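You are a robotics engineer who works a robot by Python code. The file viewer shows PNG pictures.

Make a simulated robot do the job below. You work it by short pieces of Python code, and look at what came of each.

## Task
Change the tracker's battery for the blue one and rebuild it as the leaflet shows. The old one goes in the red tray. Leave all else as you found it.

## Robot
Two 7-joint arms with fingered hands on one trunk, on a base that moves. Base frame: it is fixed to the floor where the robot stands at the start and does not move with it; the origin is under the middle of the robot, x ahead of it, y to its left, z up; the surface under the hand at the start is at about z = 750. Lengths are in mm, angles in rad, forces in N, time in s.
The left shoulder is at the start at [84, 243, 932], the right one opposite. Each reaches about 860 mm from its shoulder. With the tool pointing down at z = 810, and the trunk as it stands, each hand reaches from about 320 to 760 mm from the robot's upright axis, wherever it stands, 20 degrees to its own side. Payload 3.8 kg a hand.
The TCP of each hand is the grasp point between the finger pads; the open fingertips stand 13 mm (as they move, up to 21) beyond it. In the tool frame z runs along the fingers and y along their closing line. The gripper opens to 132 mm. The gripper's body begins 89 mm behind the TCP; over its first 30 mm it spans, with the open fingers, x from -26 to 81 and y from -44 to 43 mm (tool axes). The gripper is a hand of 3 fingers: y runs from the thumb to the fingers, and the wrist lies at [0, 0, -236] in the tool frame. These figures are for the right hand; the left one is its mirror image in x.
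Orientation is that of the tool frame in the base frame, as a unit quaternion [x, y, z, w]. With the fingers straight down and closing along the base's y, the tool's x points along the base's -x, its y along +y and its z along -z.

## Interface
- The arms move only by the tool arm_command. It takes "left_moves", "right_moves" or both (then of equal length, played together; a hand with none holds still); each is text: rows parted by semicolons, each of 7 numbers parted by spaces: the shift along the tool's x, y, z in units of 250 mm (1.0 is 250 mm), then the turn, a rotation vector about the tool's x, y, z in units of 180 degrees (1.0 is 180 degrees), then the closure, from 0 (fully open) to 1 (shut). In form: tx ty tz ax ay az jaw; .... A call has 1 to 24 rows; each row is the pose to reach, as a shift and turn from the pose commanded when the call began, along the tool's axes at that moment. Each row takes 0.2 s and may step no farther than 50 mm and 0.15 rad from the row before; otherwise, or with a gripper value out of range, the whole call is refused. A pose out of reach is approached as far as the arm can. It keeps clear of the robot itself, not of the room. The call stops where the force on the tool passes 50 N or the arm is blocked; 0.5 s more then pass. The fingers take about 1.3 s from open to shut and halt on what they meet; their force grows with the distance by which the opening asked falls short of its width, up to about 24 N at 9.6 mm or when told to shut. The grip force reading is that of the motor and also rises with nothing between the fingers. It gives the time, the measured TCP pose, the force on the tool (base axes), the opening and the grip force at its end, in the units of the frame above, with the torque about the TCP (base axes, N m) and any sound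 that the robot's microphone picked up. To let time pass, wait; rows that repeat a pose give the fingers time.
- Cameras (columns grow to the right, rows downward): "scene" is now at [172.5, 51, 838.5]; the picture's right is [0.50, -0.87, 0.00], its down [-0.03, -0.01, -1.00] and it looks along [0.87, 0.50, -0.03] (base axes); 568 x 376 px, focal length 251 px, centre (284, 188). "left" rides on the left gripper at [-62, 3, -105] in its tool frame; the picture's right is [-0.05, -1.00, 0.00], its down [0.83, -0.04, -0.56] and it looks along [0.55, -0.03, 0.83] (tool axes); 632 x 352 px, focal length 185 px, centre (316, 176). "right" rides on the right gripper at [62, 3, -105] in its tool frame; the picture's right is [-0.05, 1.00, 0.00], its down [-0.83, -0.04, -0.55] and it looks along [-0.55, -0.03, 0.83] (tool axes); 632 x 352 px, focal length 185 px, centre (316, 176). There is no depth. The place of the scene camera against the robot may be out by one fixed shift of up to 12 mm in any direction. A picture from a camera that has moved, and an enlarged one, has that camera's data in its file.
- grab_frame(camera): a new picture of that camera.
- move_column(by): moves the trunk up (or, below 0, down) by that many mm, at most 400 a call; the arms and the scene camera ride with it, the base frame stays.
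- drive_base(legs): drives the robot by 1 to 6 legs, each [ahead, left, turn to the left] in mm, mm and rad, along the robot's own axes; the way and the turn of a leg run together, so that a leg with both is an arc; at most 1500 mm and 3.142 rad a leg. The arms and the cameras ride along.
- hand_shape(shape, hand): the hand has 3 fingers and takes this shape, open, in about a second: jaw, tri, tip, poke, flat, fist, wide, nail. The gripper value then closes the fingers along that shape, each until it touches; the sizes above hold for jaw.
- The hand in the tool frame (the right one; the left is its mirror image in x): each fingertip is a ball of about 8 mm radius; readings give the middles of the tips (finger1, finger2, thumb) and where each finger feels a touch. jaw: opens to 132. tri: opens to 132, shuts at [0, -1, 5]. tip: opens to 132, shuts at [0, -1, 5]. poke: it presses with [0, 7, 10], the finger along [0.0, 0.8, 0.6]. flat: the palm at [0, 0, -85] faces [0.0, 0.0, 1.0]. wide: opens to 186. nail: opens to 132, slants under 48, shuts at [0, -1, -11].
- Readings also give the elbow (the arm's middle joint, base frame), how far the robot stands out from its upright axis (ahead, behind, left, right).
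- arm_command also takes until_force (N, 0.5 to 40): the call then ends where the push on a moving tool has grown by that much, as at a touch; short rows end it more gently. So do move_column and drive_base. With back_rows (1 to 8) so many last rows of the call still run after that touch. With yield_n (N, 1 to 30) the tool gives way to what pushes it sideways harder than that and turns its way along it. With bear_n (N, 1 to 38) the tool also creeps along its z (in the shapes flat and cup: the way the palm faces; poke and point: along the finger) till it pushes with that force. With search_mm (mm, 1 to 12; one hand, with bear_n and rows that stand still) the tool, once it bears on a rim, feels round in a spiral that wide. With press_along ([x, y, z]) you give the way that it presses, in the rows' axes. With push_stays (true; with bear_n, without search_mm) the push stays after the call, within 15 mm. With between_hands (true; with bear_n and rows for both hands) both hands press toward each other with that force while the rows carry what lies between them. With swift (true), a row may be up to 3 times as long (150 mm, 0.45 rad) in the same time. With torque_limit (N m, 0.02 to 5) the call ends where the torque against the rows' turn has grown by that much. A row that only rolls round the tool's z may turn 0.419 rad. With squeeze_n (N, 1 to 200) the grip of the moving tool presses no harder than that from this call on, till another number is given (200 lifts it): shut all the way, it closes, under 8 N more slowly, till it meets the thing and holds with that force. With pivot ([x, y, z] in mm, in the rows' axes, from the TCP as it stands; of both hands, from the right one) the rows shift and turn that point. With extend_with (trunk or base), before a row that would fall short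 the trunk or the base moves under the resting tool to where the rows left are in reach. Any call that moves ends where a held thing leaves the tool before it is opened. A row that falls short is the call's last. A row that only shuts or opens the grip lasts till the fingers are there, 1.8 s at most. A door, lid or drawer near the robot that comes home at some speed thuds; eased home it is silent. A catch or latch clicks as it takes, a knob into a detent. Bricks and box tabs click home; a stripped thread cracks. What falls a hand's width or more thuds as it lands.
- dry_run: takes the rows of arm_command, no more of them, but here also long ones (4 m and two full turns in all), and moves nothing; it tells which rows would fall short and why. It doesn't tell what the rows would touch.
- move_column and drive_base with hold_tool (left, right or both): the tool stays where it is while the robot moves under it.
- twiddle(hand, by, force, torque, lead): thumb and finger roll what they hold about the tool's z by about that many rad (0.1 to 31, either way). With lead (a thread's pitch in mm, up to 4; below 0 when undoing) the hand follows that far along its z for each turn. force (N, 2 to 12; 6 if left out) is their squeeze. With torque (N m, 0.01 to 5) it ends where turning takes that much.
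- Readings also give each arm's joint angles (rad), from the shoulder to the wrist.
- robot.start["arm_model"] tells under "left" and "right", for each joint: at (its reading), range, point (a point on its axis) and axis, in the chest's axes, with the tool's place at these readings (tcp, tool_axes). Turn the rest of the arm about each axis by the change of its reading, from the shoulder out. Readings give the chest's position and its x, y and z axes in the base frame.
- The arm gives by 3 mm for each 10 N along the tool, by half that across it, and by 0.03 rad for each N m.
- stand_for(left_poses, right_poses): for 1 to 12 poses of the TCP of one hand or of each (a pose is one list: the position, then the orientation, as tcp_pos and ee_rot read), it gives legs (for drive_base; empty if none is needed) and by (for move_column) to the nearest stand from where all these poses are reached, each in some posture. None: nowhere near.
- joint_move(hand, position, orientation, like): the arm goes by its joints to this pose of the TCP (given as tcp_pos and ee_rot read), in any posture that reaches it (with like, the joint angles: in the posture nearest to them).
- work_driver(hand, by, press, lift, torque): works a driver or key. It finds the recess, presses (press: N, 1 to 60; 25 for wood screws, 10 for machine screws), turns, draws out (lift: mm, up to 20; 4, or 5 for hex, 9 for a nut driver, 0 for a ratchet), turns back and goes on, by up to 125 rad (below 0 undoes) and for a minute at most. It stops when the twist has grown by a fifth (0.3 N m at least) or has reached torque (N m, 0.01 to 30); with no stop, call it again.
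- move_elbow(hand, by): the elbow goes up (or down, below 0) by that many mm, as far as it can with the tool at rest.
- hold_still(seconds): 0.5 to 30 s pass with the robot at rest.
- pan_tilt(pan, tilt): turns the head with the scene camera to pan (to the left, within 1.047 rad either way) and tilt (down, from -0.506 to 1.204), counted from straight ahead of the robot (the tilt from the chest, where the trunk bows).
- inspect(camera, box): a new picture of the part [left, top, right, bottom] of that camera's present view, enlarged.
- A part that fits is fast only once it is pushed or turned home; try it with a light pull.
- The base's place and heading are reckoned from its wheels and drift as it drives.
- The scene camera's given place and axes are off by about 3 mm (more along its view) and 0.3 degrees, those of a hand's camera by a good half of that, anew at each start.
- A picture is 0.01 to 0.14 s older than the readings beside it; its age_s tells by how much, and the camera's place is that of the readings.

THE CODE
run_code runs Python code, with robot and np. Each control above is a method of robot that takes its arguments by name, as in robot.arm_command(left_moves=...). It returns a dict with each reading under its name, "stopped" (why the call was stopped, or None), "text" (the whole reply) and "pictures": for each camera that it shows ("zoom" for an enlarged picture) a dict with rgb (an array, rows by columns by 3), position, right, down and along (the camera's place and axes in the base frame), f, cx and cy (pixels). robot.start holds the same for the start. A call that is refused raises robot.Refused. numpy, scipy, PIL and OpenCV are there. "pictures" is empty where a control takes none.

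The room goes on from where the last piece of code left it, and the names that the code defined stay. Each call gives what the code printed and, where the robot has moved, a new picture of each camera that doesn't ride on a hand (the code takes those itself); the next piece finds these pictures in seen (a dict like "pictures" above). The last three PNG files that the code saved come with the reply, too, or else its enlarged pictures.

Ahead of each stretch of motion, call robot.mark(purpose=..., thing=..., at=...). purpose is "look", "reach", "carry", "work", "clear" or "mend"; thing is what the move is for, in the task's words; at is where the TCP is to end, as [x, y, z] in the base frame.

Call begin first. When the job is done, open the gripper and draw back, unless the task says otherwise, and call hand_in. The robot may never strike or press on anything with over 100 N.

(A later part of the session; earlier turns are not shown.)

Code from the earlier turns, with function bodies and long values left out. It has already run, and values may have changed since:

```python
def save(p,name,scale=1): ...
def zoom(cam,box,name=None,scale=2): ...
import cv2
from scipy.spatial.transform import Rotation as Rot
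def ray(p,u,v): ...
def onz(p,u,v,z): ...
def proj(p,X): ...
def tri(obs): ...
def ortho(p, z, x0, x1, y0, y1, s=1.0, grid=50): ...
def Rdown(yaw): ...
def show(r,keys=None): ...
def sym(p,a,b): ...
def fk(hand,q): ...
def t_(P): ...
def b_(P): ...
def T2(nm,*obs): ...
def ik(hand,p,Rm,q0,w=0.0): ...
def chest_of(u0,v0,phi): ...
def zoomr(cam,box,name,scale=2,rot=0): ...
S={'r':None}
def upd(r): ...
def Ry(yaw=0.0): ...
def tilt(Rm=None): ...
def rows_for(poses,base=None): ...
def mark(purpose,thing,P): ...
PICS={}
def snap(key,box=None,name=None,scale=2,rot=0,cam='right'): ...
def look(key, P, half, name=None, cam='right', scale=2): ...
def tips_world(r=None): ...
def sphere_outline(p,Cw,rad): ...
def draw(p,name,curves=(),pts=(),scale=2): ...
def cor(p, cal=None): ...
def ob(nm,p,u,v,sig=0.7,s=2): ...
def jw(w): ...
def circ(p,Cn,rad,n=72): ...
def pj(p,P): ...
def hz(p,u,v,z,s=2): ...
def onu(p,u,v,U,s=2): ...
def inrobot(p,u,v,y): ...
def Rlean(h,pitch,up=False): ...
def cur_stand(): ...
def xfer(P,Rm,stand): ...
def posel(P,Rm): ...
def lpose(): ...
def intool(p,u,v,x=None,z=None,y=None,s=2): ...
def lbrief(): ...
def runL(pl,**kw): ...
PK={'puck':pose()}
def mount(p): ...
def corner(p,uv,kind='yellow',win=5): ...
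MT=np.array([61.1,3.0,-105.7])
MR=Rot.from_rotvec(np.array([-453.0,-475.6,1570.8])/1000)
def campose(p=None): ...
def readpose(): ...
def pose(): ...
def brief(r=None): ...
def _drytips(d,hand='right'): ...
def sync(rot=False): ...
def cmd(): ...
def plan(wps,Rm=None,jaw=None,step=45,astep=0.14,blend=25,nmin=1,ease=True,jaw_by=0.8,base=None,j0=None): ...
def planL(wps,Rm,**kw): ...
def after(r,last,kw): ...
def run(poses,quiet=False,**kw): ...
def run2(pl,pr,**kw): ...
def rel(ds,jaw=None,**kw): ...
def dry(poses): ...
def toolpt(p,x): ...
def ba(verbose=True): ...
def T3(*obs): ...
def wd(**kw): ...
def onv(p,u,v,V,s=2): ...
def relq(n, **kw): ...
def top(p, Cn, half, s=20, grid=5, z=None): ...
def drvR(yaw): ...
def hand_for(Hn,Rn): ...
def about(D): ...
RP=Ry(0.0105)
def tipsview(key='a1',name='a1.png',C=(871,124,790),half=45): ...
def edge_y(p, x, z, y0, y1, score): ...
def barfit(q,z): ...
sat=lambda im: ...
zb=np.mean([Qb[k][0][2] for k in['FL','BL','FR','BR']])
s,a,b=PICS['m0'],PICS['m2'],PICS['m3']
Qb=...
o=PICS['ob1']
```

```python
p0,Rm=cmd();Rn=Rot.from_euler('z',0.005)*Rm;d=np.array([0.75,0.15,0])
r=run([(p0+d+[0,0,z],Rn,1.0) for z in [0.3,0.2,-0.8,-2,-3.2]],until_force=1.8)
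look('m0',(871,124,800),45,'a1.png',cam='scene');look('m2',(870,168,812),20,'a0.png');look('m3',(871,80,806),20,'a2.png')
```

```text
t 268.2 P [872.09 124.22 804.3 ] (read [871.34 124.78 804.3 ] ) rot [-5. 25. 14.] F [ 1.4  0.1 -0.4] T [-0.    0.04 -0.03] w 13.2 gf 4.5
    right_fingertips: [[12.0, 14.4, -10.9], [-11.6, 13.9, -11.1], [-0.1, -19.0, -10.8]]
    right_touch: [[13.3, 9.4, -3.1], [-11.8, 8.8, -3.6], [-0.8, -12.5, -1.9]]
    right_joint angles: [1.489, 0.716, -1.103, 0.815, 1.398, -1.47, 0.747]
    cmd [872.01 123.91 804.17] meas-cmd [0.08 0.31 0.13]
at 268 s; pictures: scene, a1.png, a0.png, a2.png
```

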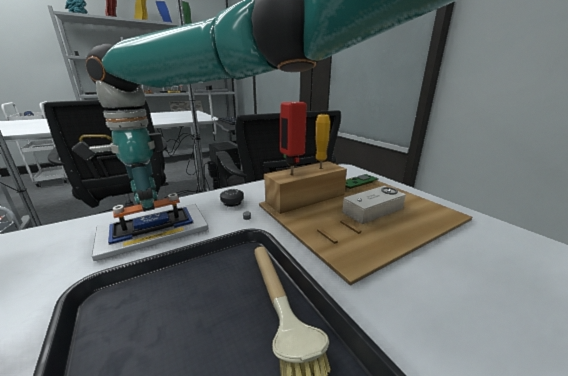

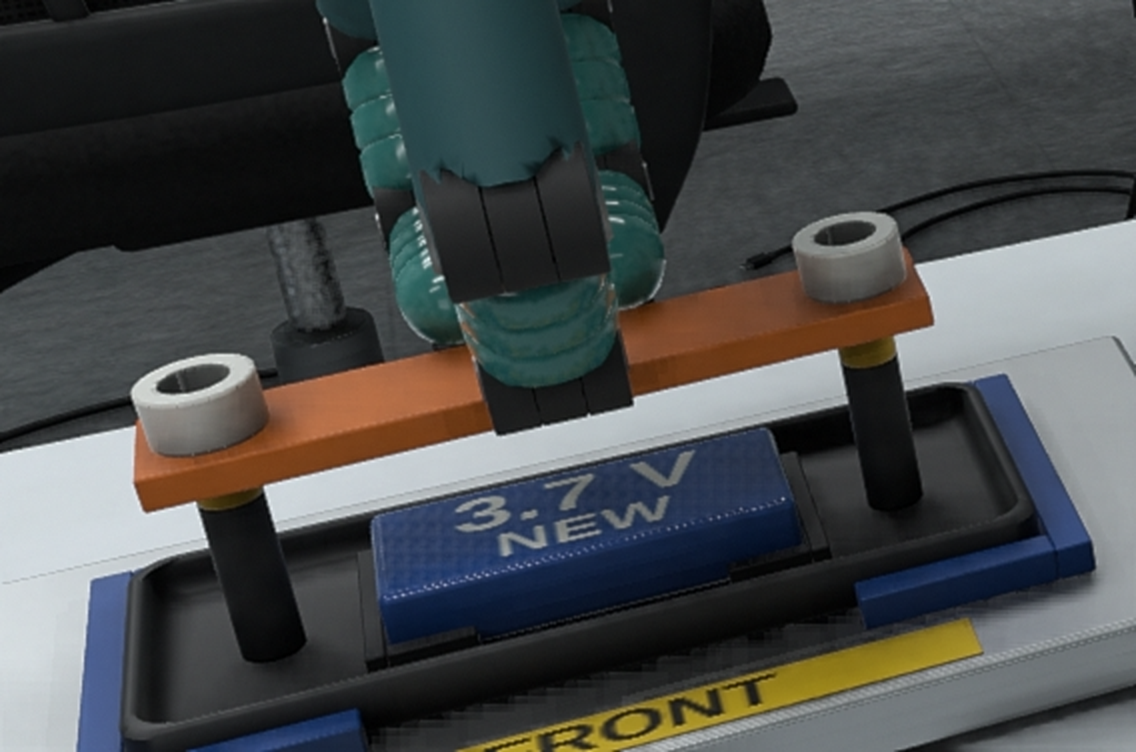

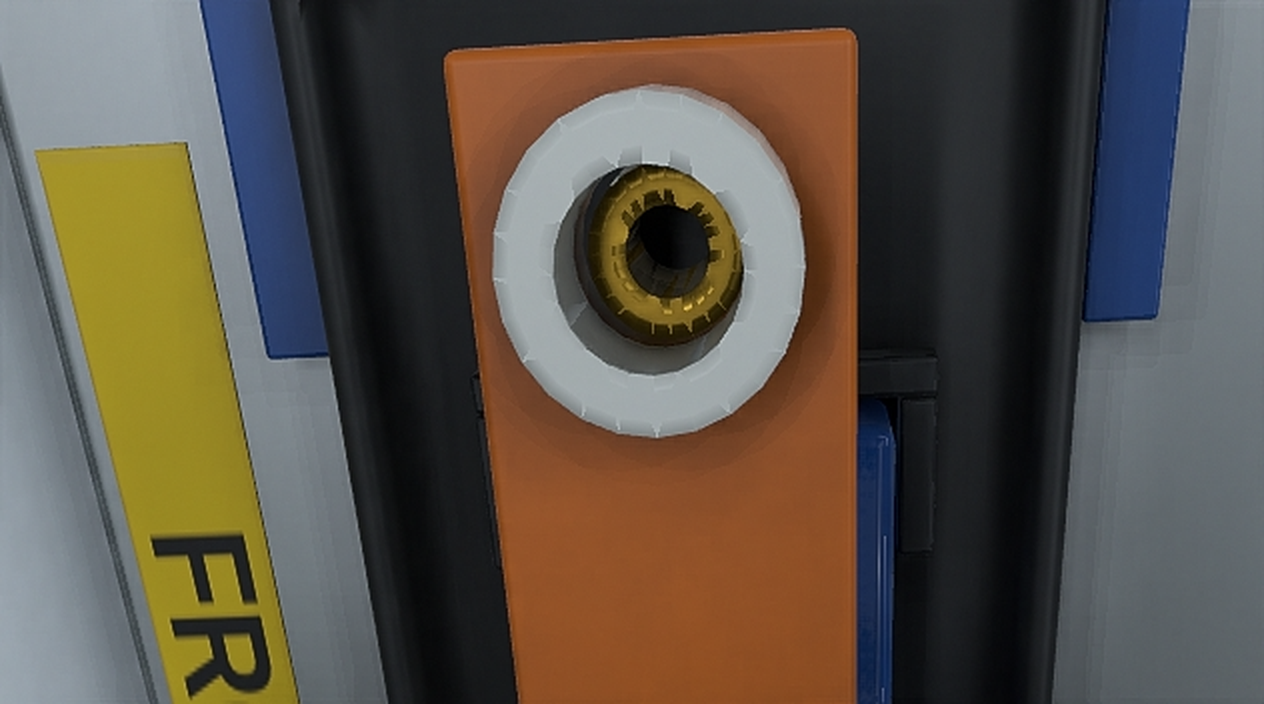

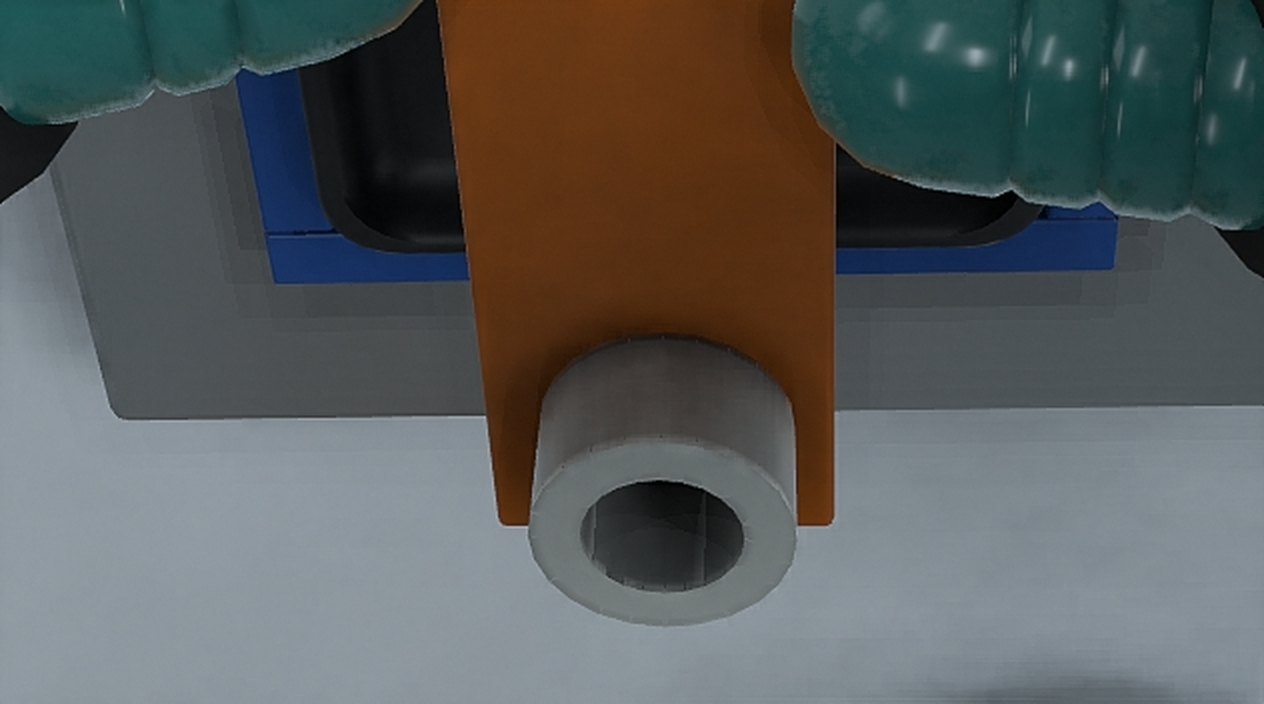

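```python
r=rel([(0.15,0,-1),(0.15,0,-2.5),(0.15,0,-4),(0.15,0,-5.5),(0.15,0,-6.5)],until_force=2.5)
look('m0',(871,124,800),45,'a1.png',cam='scene');look('m3',(871,80,803),20,'a2.png')
```

```text
t 269.6 P [872.56 124.39 797.4 ] (read [872.44 124.58 797.5 ] ) rot [-4. 26. 16.] F [-0.4  0.  -0.4] T [-0.04 -0.01 -0.01] w 13.2 gf 5.4
    right_fingertips: [[12.0, 14.4, -10.9], [-12.0, 15.0, -10.1], [-0.1, -19.0, -10.8]]
    right_touch: [[14.0, 9.3, -2.5], [-12.8, 9.0, -2.8], [-0.3, -12.8, -4.3]]
    right_joint angles: [1.484, 0.703, -1.105, 0.794, 1.393, -1.459, 0.737]
    cmd [872.16 123.91 797.67] meas-cmd [ 0.4   0.48 -0.27]
at 270 s; pictures: scene, a1.png, a2.png
```

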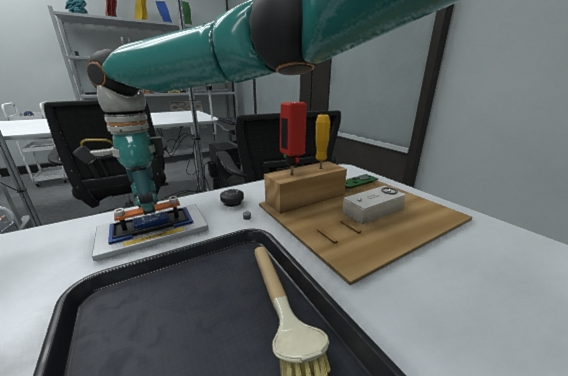

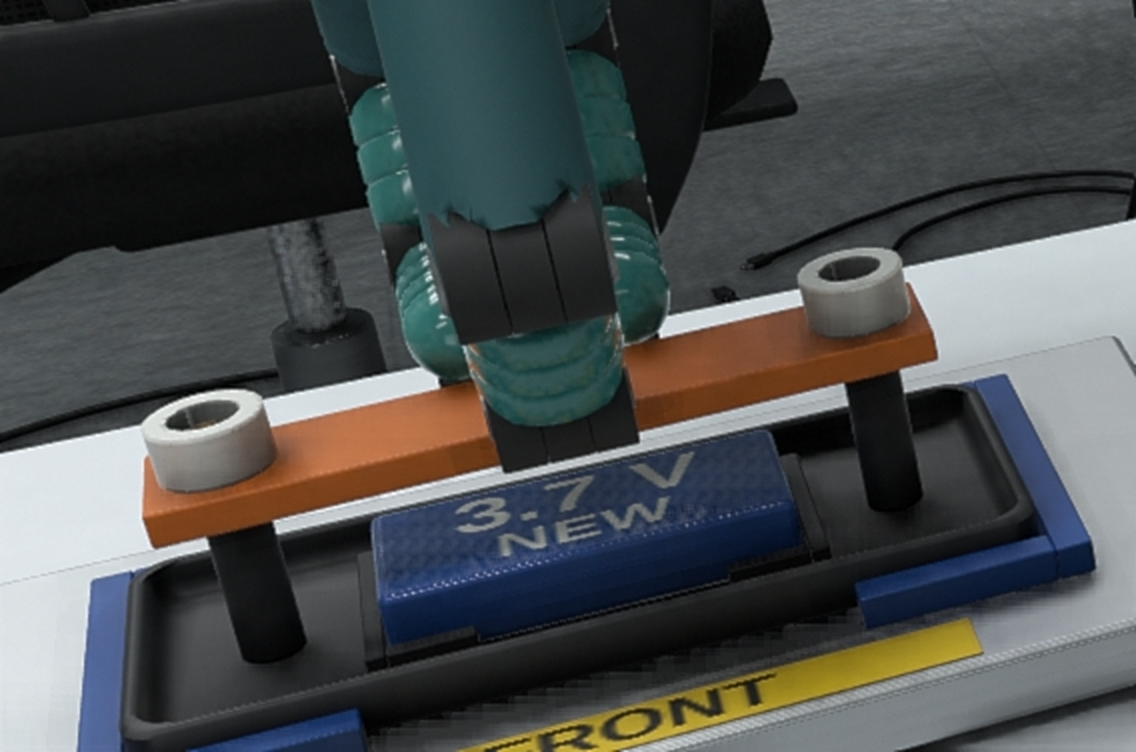

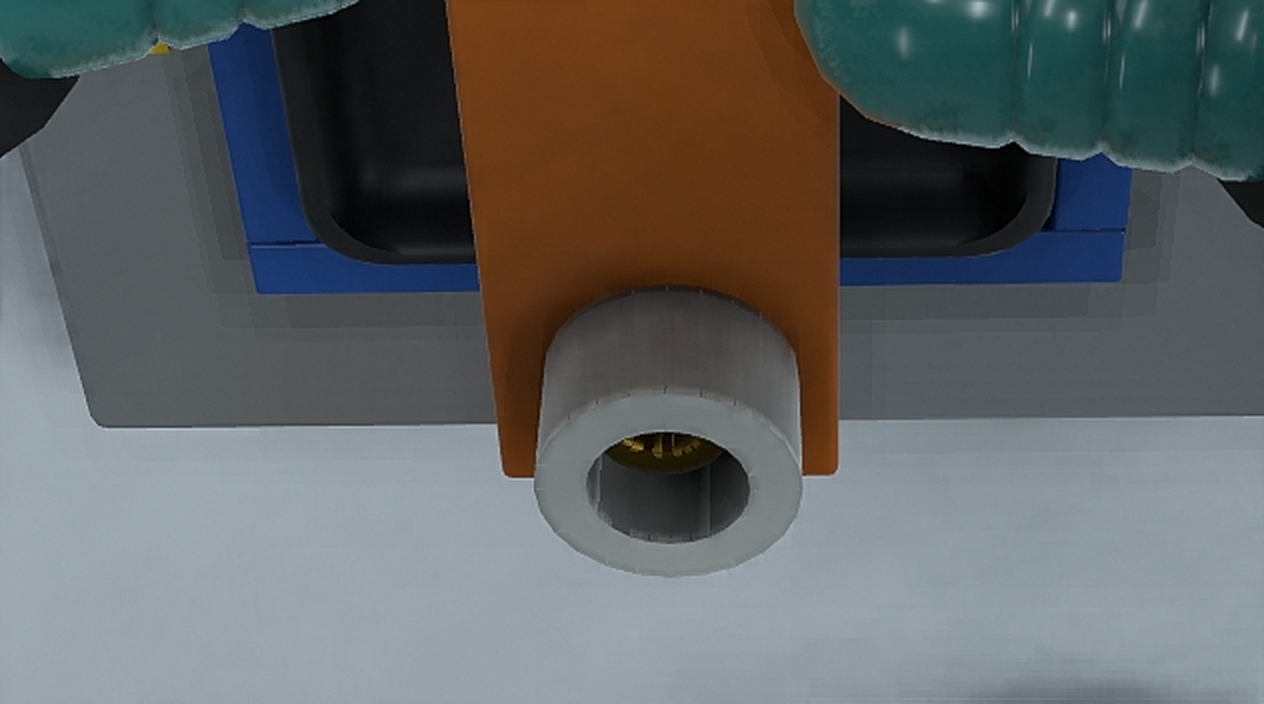

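```python
r=rel([(0,0,-3),(0,0,-7),(0,0,-11),(0,0,-13.5),(0,0,-15.2),(0,0,-16.5),(0,0,-17.8),(0,0,-19)],until_force=3)
look('m0',(871,124,790),45,'a1.png',cam='scene');snap('m1',None,'a0.png')
```

```text
t 271.9 P [871.25 123.92 781.13] (read [871.59 124.04 781.5 ] ) rot [-4. 25. 15.] F [ 1.8 -0.   0.3] T [-0.01 -0.01 -0.03] w 13.6 gf 5.1
    right_fingertips: [[12.0, 14.4, -10.9], [-12.0, 15.0, -10.1], [0.0, -18.6, -11.0]]
    right_touch: [[13.9, 8.1, -4.2], [-11.4, 8.6, -2.0], [-0.2, -13.1, -3.8]]
    right_joint angles: [1.464, 0.681, -1.103, 0.764, 1.382, -1.433, 0.723]
    stopped in row 8 (right hand): the force on the tool changed by as much as was asked; the commanded pose now lies on the row's line, as far along as the tool got
    cmd [872.02 124.14 780.65] meas-cmd [-0.77 -0.22  0.48]
at 272 s; pictures: scene, a1.png, a0.png
```

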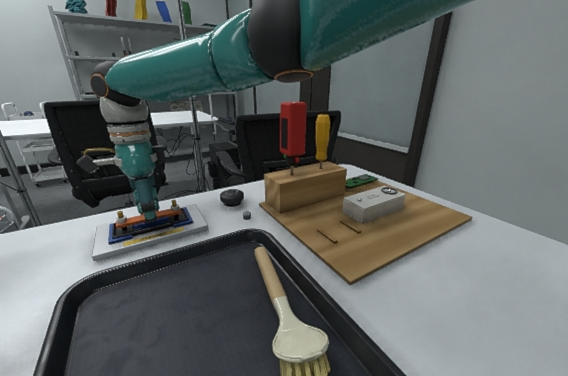

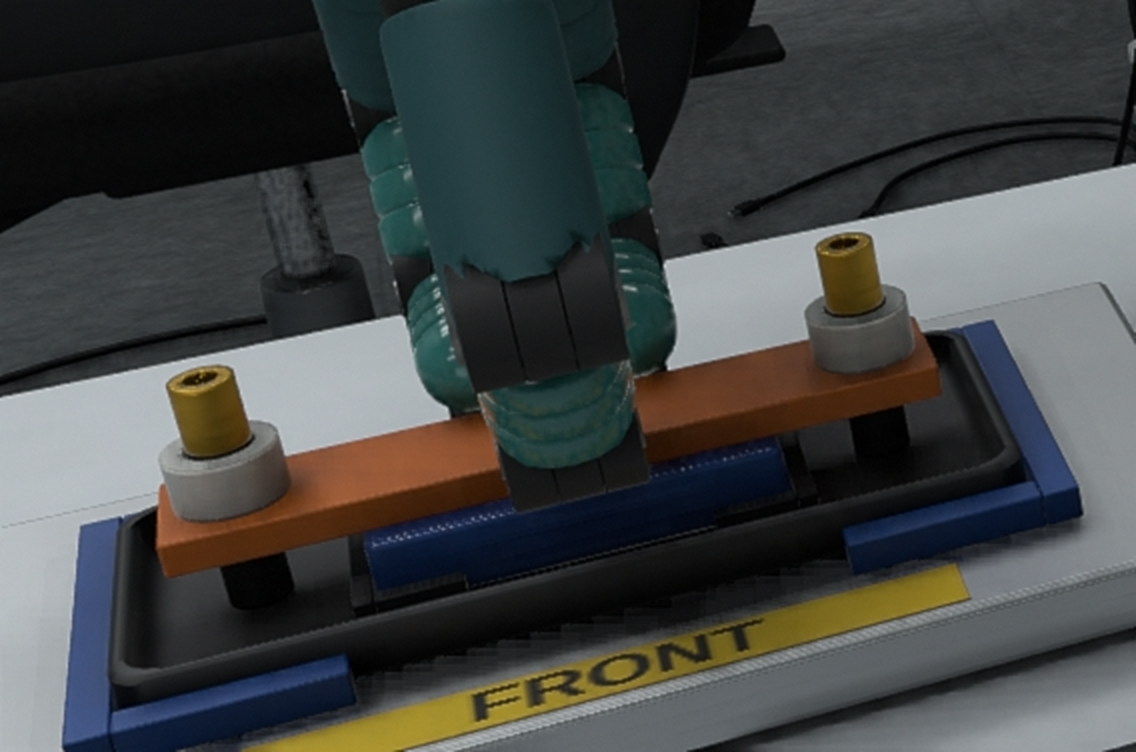

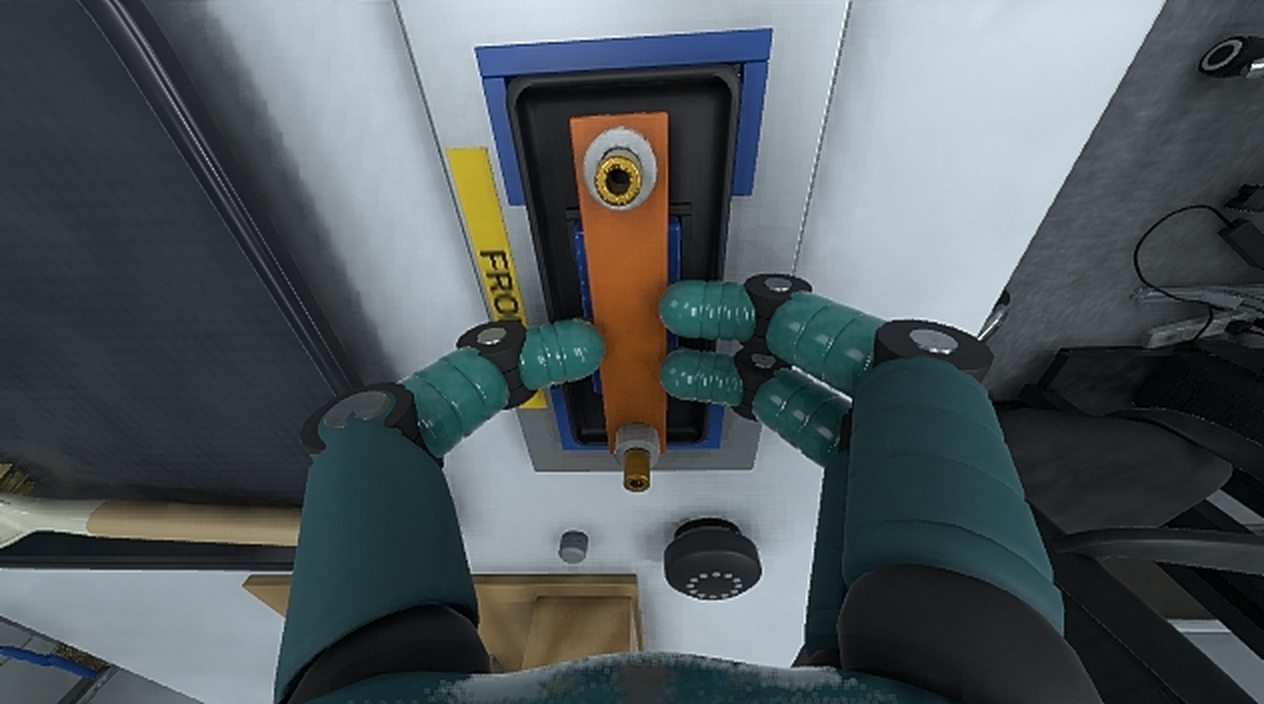

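```python
p0,Rm=cmd();mark('clear','orange bar',p0+[0,0,50])
run([(p0,Rm,jw(32))],quiet=True)
run(plan([p0+[0,0,35],(835,85,835)],RP,jw(32),blend=15,step=35),quiet=True)
look('m0',(871,124,790),45,'a2.png',cam='scene');snap('posts0',None);look('posts0a',(870,168,800),20);look('posts0b',(871,80,800),20)
pb,Rb=PK['pcb']['cmd'];mark('reach','green circuit board',pb)
upd(robot.hand_shape(shape='jaw',hand='right'));S['jaw']=0.0
r=run(plan([(712,-50,842),(712,-385,838),pb+[0,0,42],pb+[0,0,14]],Rb,jw(56),blend=50,step=46,jaw_by=0.25))
look('m0',(838,-402,770),45,'a1.png',cam='scene');snap('m1',None,'a0.png')
```

```text
t 279.3 P [ 834.34 -395.37  788.11] (read [ 833.65 -395.76  788.7 ] ) rot [-3. -2. 36.] F [-0.5  0.5  0.4] T [-0.01  0.   -0.01] w 56.1 gf 0.1
    right_fingertips: [[11.9, 35.6, 5.5], [-11.4, 35.5, 4.6], [0.1, -36.8, 4.2]]
    right_joint angles: [1.002, 1.393, -1.089, 0.553, 1.895, -1.271, -0.321]
    cmd [ 833.04 -395.24  787.08] meas-cmd [ 1.3  -0.13  1.03]
at 279 s; pictures: scene, a2.png, a1.png, a0.png
```

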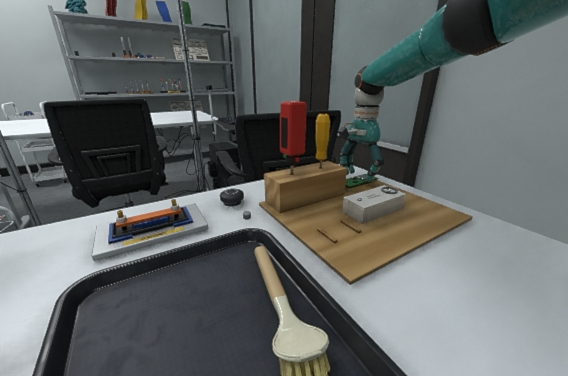

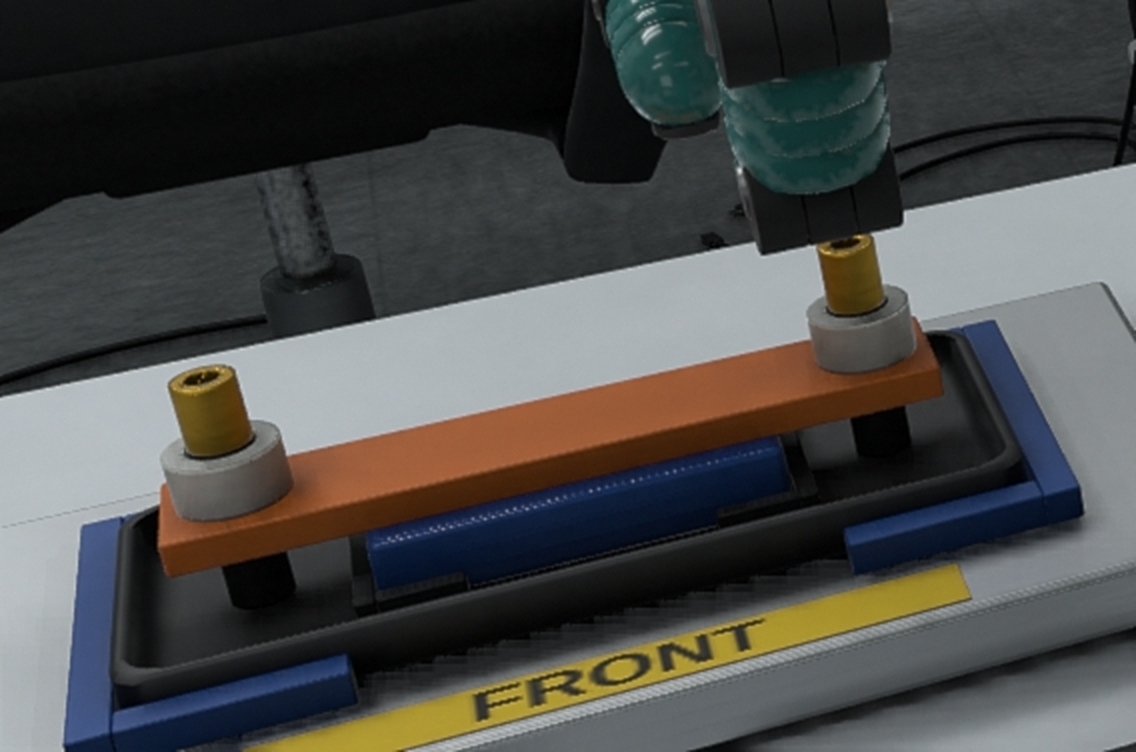

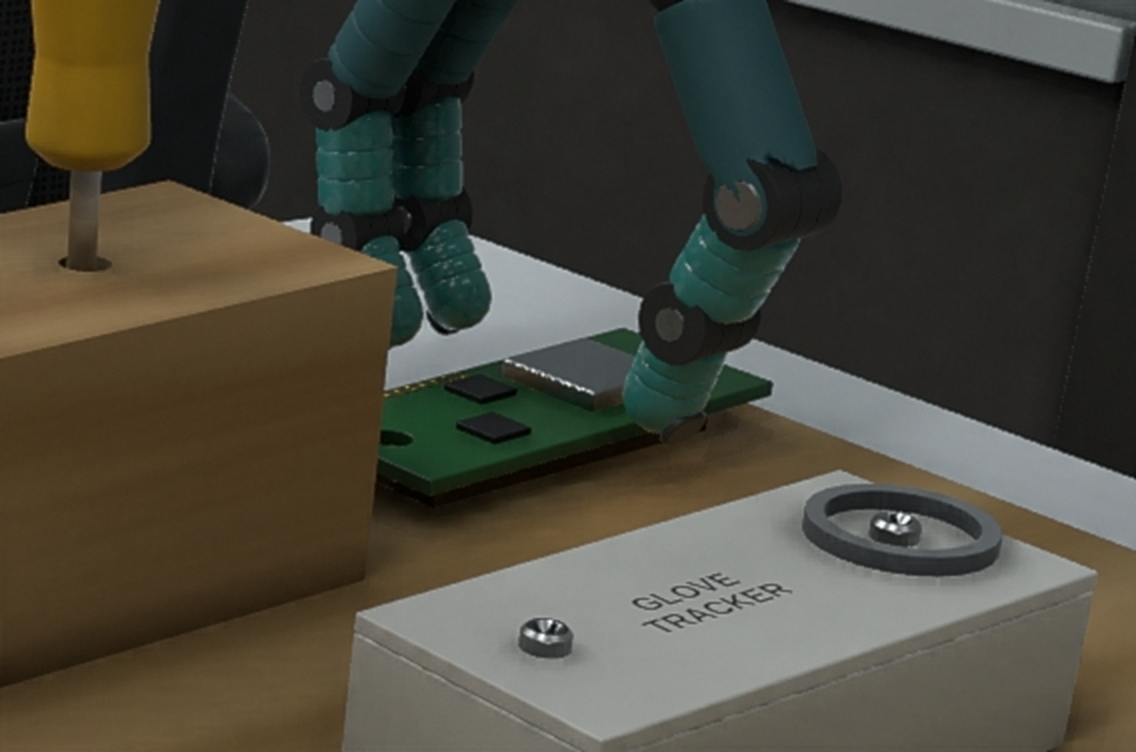

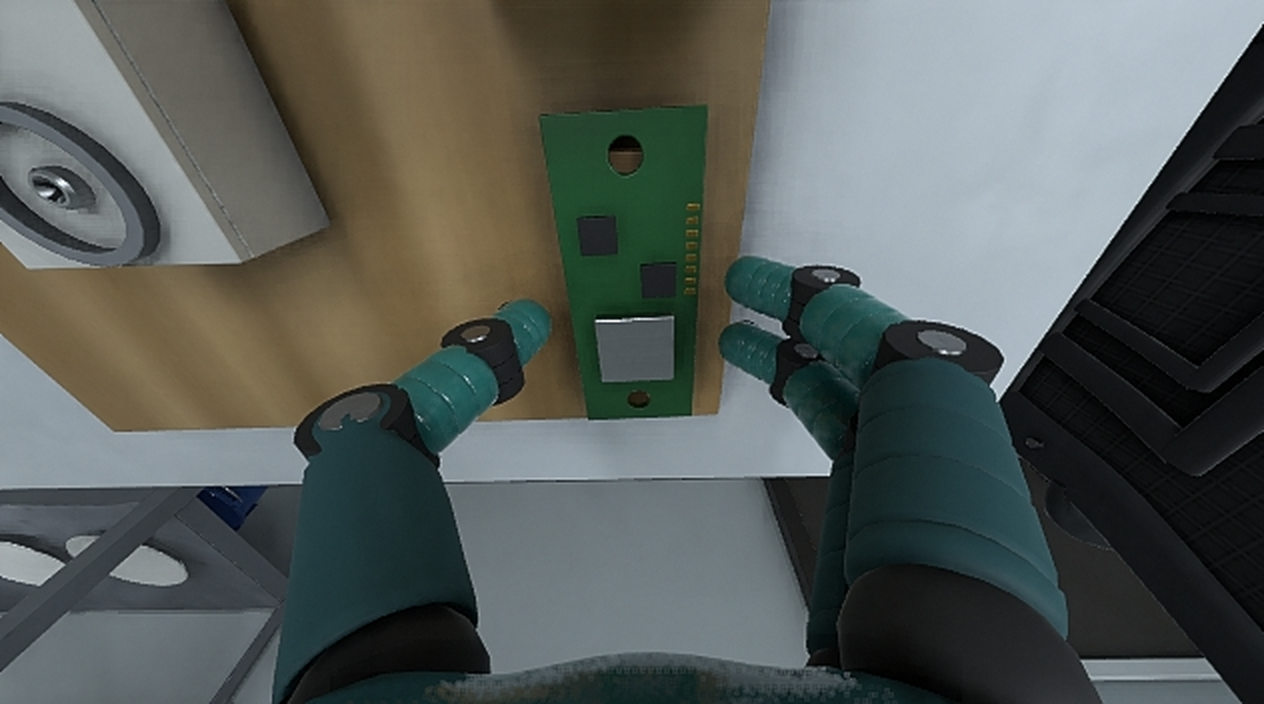

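```python
from scipy.optimize import least_squares
def toolpix(p,T):
    W=p['tcp']+Rot.from_quat(p['q']).apply(T);return proj(cor(p),W)*2
def fit4(p,px,model,x0=(0,0,5,0)):
    def f(x):
        T=Rot.from_euler('z',x[3]).apply(model)+x[:3];return (toolpix(p,T)-np.array(px)).ravel()
    r=least_squares(f,x0);return r.x.round(4),np.abs(r.fun).max().round(2)
MP=np.array([(57,-23,0),(57,23,0),(-57,23,0),(-57,-23,0)],float)
print(fit4(PICS['h2'],[(532,117),(722,105),(699,439),(588,443)],MP))
print(fit4(PICS['m1'],[(540,115),(708,105),(692,415),(589,419)],MP))
```

```text
(array([-0.06, -0.04,  1.46, -0.01]), np.float64(0.76))
(array([ 1.42,  0.9 , 17.5 , -0.  ]), np.float64(0.58))
at 279 s; pictures: none, as the robot has not moved
```

```python
p0,Rm=cmd()
r=run(plan([p0+[0.7,1.0,-5],p0+[0.7,1.0,-14.3]],Rm,step=8,blend=3),until_force=3)
m1=snap('m1',None,'a0.png');look('m0',(838,-402,770),45,'a1.png',cam='scene')
def feat_shift(pa,pb,pts,hw=14):
    # where the patches round pts (2x pixels) of picture pa lie in picture pb (same box)
    A=cv2.resize(np.ascontiguousarray(pa['rgb']),None,fx=4,fy=4,interpolation=cv2.INTER_CUBIC).astype('f4');B=cv2.resize(np.ascontiguousarray(pb['rgb']),None,fx=4,fy=4,interpolation=cv2.INTER_CUBIC).astype('f4');out=[]
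    for u,v in pts:
        x,y,h,m=int(u*2),int(v*2),hw*2,36
        R=cv2.matchTemplate(B[y-h-m:y+h+m,x-h-m:x+h+m],A[y-h:y+h,x-h:x+h],cv2.TM_CCOEFF_NORMED);j,i=np.unravel_index(R.argmax(),R.shape);out.append((u+(i-m)/2,v+(j-m)/2))
    return out
px=feat_shift(PICS['h2'],m1,[(532,117),(722,105),(699,439),(588,443)]);print(px,fit4(m1,px,MP))
```

```text
t 280.3 P [ 833.97 -394.72  773.06] (read [ 834.12 -394.23  773.9 ] ) rot [-4. -1. 35.] F [0.4 0.2 0. ] T [ 0.02  0.05 -0.04] w 56.1 gf 0.0
    right_fingertips: [[11.9, 35.6, 5.5], [-11.4, 35.5, 4.6], [0.1, -36.8, 4.2]]
    right_joint angles: [0.993, 1.354, -1.086, 0.506, 1.89, -1.257, -0.34]
    cmd [ 833.74 -394.24  772.78] meas-cmd [ 0.23 -0.48  0.28]
[(np.float64(526.5), np.float64(117.5)), (np.float64(717.5), np.float64(107.0)), (np.float64(696.5), np.float64(440.0)), (np.float64(585.5), np.float64(444.5))] (array([-0.49, -1.06,  3.46, -0.  ]), np.float64(0.93))
at 280 s; pictures: scene, a0.png, a1.png
```

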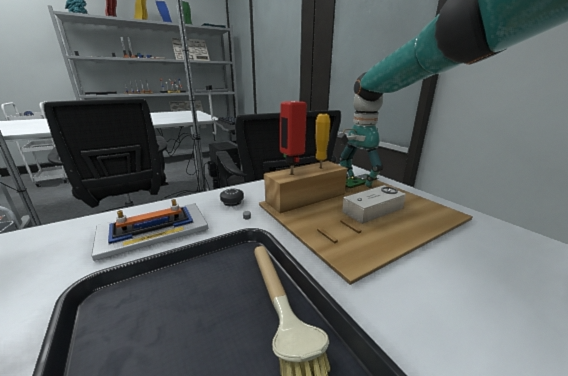

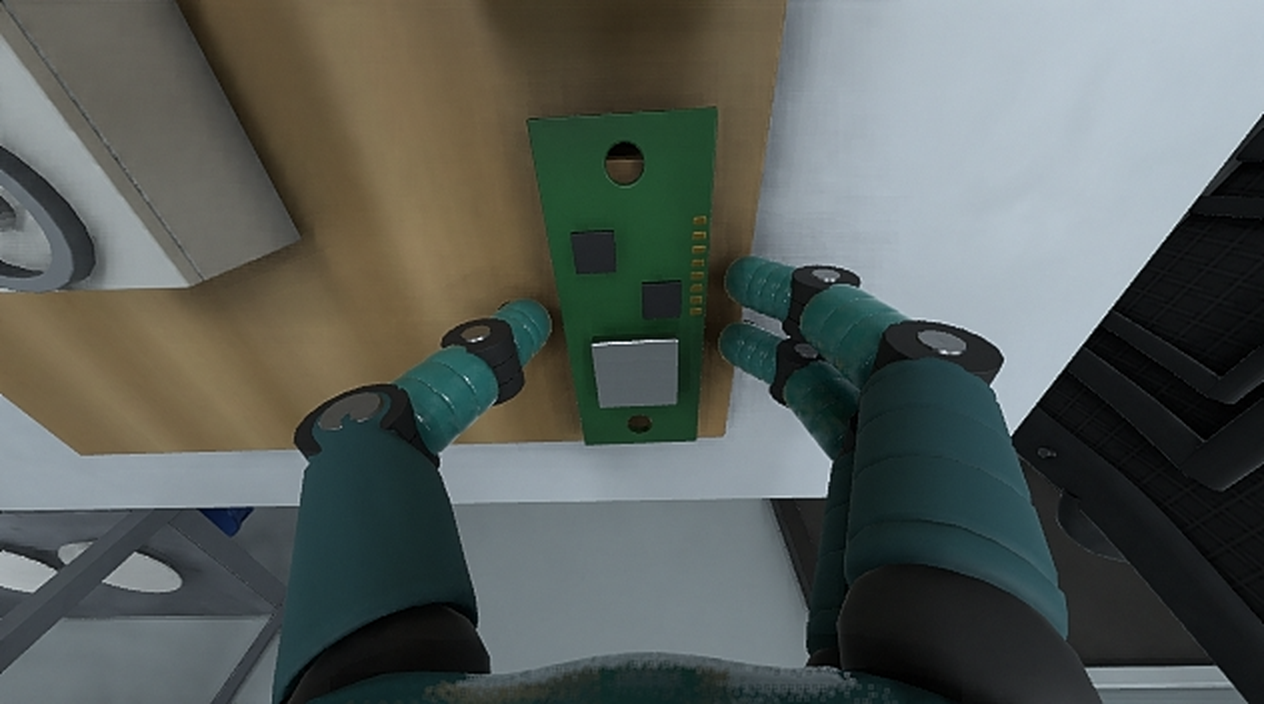

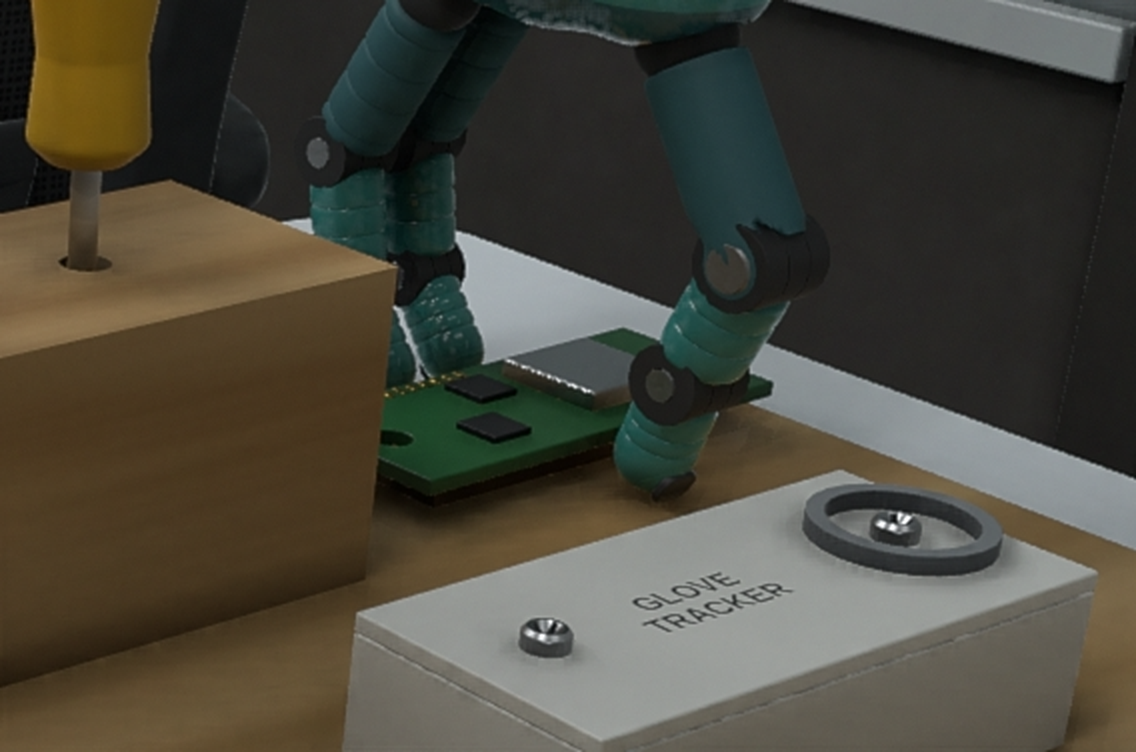

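```python
def fixtool(p):
    if p['cam']=='right':
        Rm=Rot.from_matrix(np.array([p['right'],p['down'],p['along']]).T)*MR.inv()
        p['tcp']=np.array(p['position'])-Rm.apply(MT);p['q']=Rm.as_quat()
    return p
for k in PICS:
    if isinstance(PICS[k],dict) and 'cam' in PICS[k]: fixtool(PICS[k])
_snap0=snap
def snap(*a,**k): return fixtool(_snap0(*a,**k))
print(fit4(PICS['h2'],[(532,117),(722,105),(699,439),(588,443)],MP));print(fit4(m1,px,MP))
```

```text
(array([ 0.64,  0.42,  2.26, -0.  ]), np.float64(0.69))
(array([ 0.48, -0.73,  1.74, -0.  ]), np.float64(0.96))
at 280 s; pictures: none, as the robot has not moved
```

```python
r=rel([(-0.8,0,0)],jaw=1.0,squeeze_n=5)
mark('carry','green circuit board',(871,124,802))
r=rel([(0,0,2),(0,0,7),(0,0,14)])
m1=snap('m1',None,'a0.png');look('m0',(838,-402,770),45,'a1.png',cam='scene')
px=feat_shift(PICS['h1'],m1,[(532,117),(722,105),(699,439),(588,443)]);print(px,fit4(m1,px,MP))
```

```text
t 281.6 P [ 834.08 -394.48  773.05] (read [ 834.19 -394.04  773.9 ] ) rot [-4. -1. 36.] F [0.3 0.1 0.4] T [-0.01  0.    0.  ] w 43.6 gf 4.8
    right_fingertips: [[11.7, 28.8, 5.2], [-12.2, 29.3, 4.9], [0.3, -29.9, 3.4]]
    right_touch: [[11.1, 23.4, 5.3], [-11.5, 23.1, 4.2], [0.7, -23.2, 3.7]]
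    right_joint angles: [0.993, 1.354, -1.086, 0.508, 1.89, -1.257, -0.34]
    cmd [ 832.94 -394.24  772.78] meas-cmd [ 1.14 -0.24  0.27]
t 282.6 P [ 831.76 -394.65  786.27] (read [ 831.53 -394.86  787.1 ] ) rot [-4. -1. 36.] F [0.3 0.4 0.1] T [-0.01  0.03 -0.01] w 43.1 gf 5.3
    right_fingertips: [[11.7, 28.8, 5.2], [-12.2, 29.3, 4.9], [0.3, -29.9, 3.4]]
    right_touch: [[11.4, 23.4, 5.3], [-12.5, 23.3, 4.3], [-0.4, -22.7, 3.2]]
    right_joint angles: [0.983, 1.407, -1.077, 0.585, 1.89, -1.262, -0.305]
    cmd [ 832.94 -394.24  786.78] meas-cmd [-1.18 -0.4  -0.51]
[(np.float64(530.0), np.float64(121.0)), (np.float64(722.0), np.float64(107.5)), (np.float64(698.0), np.float64(440.5)), (np.float64(588.5), np.float64(445.0))] (array([ 0.06,  0.24,  1.68, -0.01]), np.float64(1.27))
at 283 s; pictures: scene, a0.png, a1.png
```

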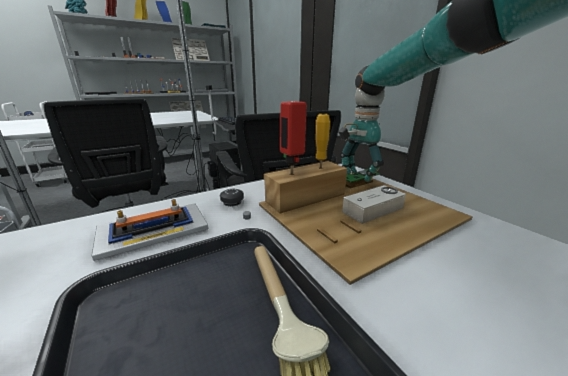

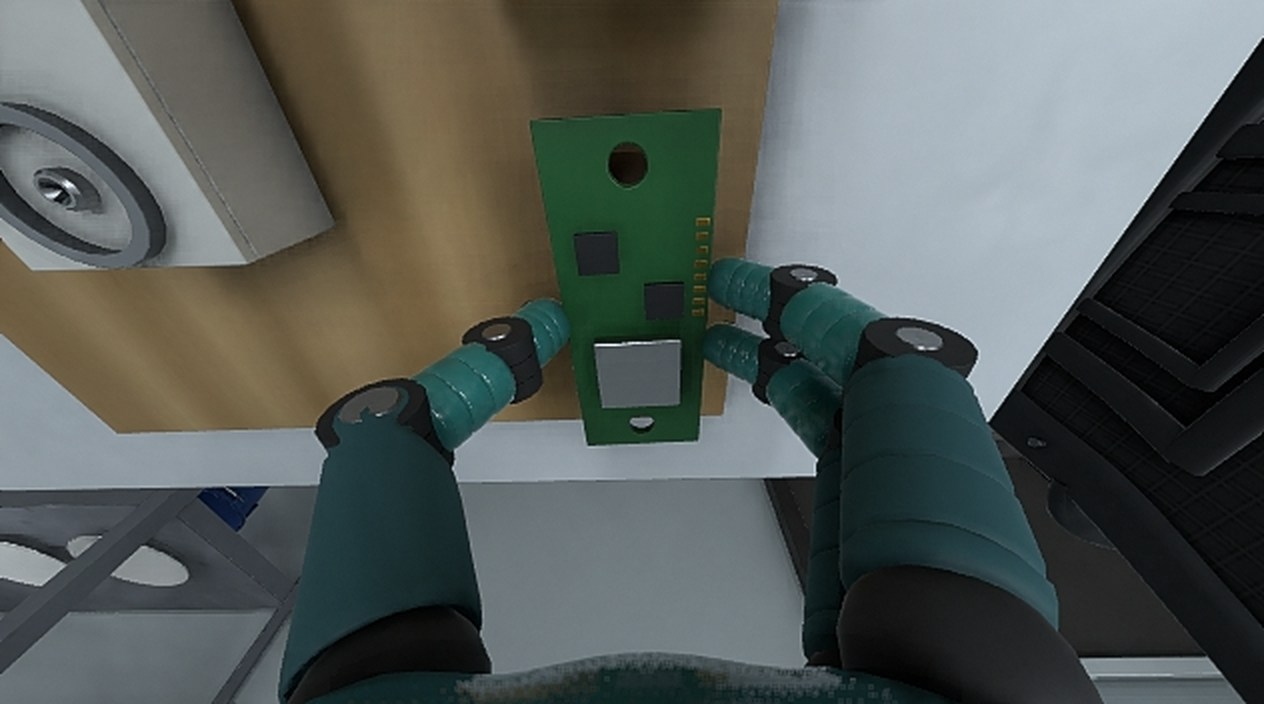

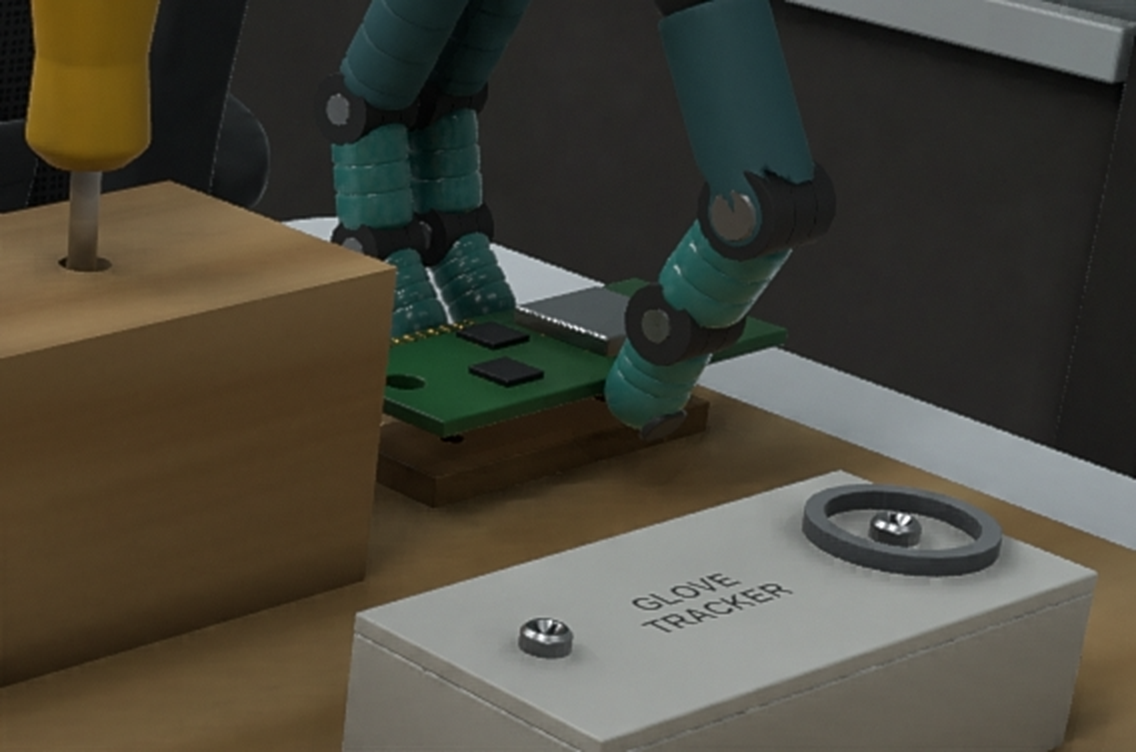

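```python
p0,_=cmd()
r=run(plan([p0+[-3,0,30],(712,-388,838),(712,-50,842),(862,116,840),(870.3,124.2,826),(870.3,124.2,816)],Ry(0.007),blend=50,step=42))
look('m0',(871,124,800),45,'a1.png',cam='scene');look('m2',(870,168,812),20,'a0.png');look('m3',(871,80,808),20,'a2.png')
```

```text
t 287.1 P [871.39 126.77 813.56] (read [871.77 126.22 814.  ] ) rot [2. 2. 9.] F [-0.3  0.8 -0.1] T [0.01 0.01 0.01] w 42.7 gf 5.1
    right_fingertips: [[11.7, 28.8, 5.2], [-12.2, 29.3, 4.9], [0.3, -29.9, 3.4]]
    right_touch: [[12.0, 23.2, 5.0], [-12.0, 23.4, 5.6], [0.8, -23.0, 3.5]]
    right_joint angles: [1.47, 0.731, -1.047, 0.88, 1.344, -1.489, 0.789]
    cmd [870.3 124.2 816. ] meas-cmd [ 1.09  2.57 -2.44]
at 287 s; pictures: scene, a1.png, a0.png, a2.png
```

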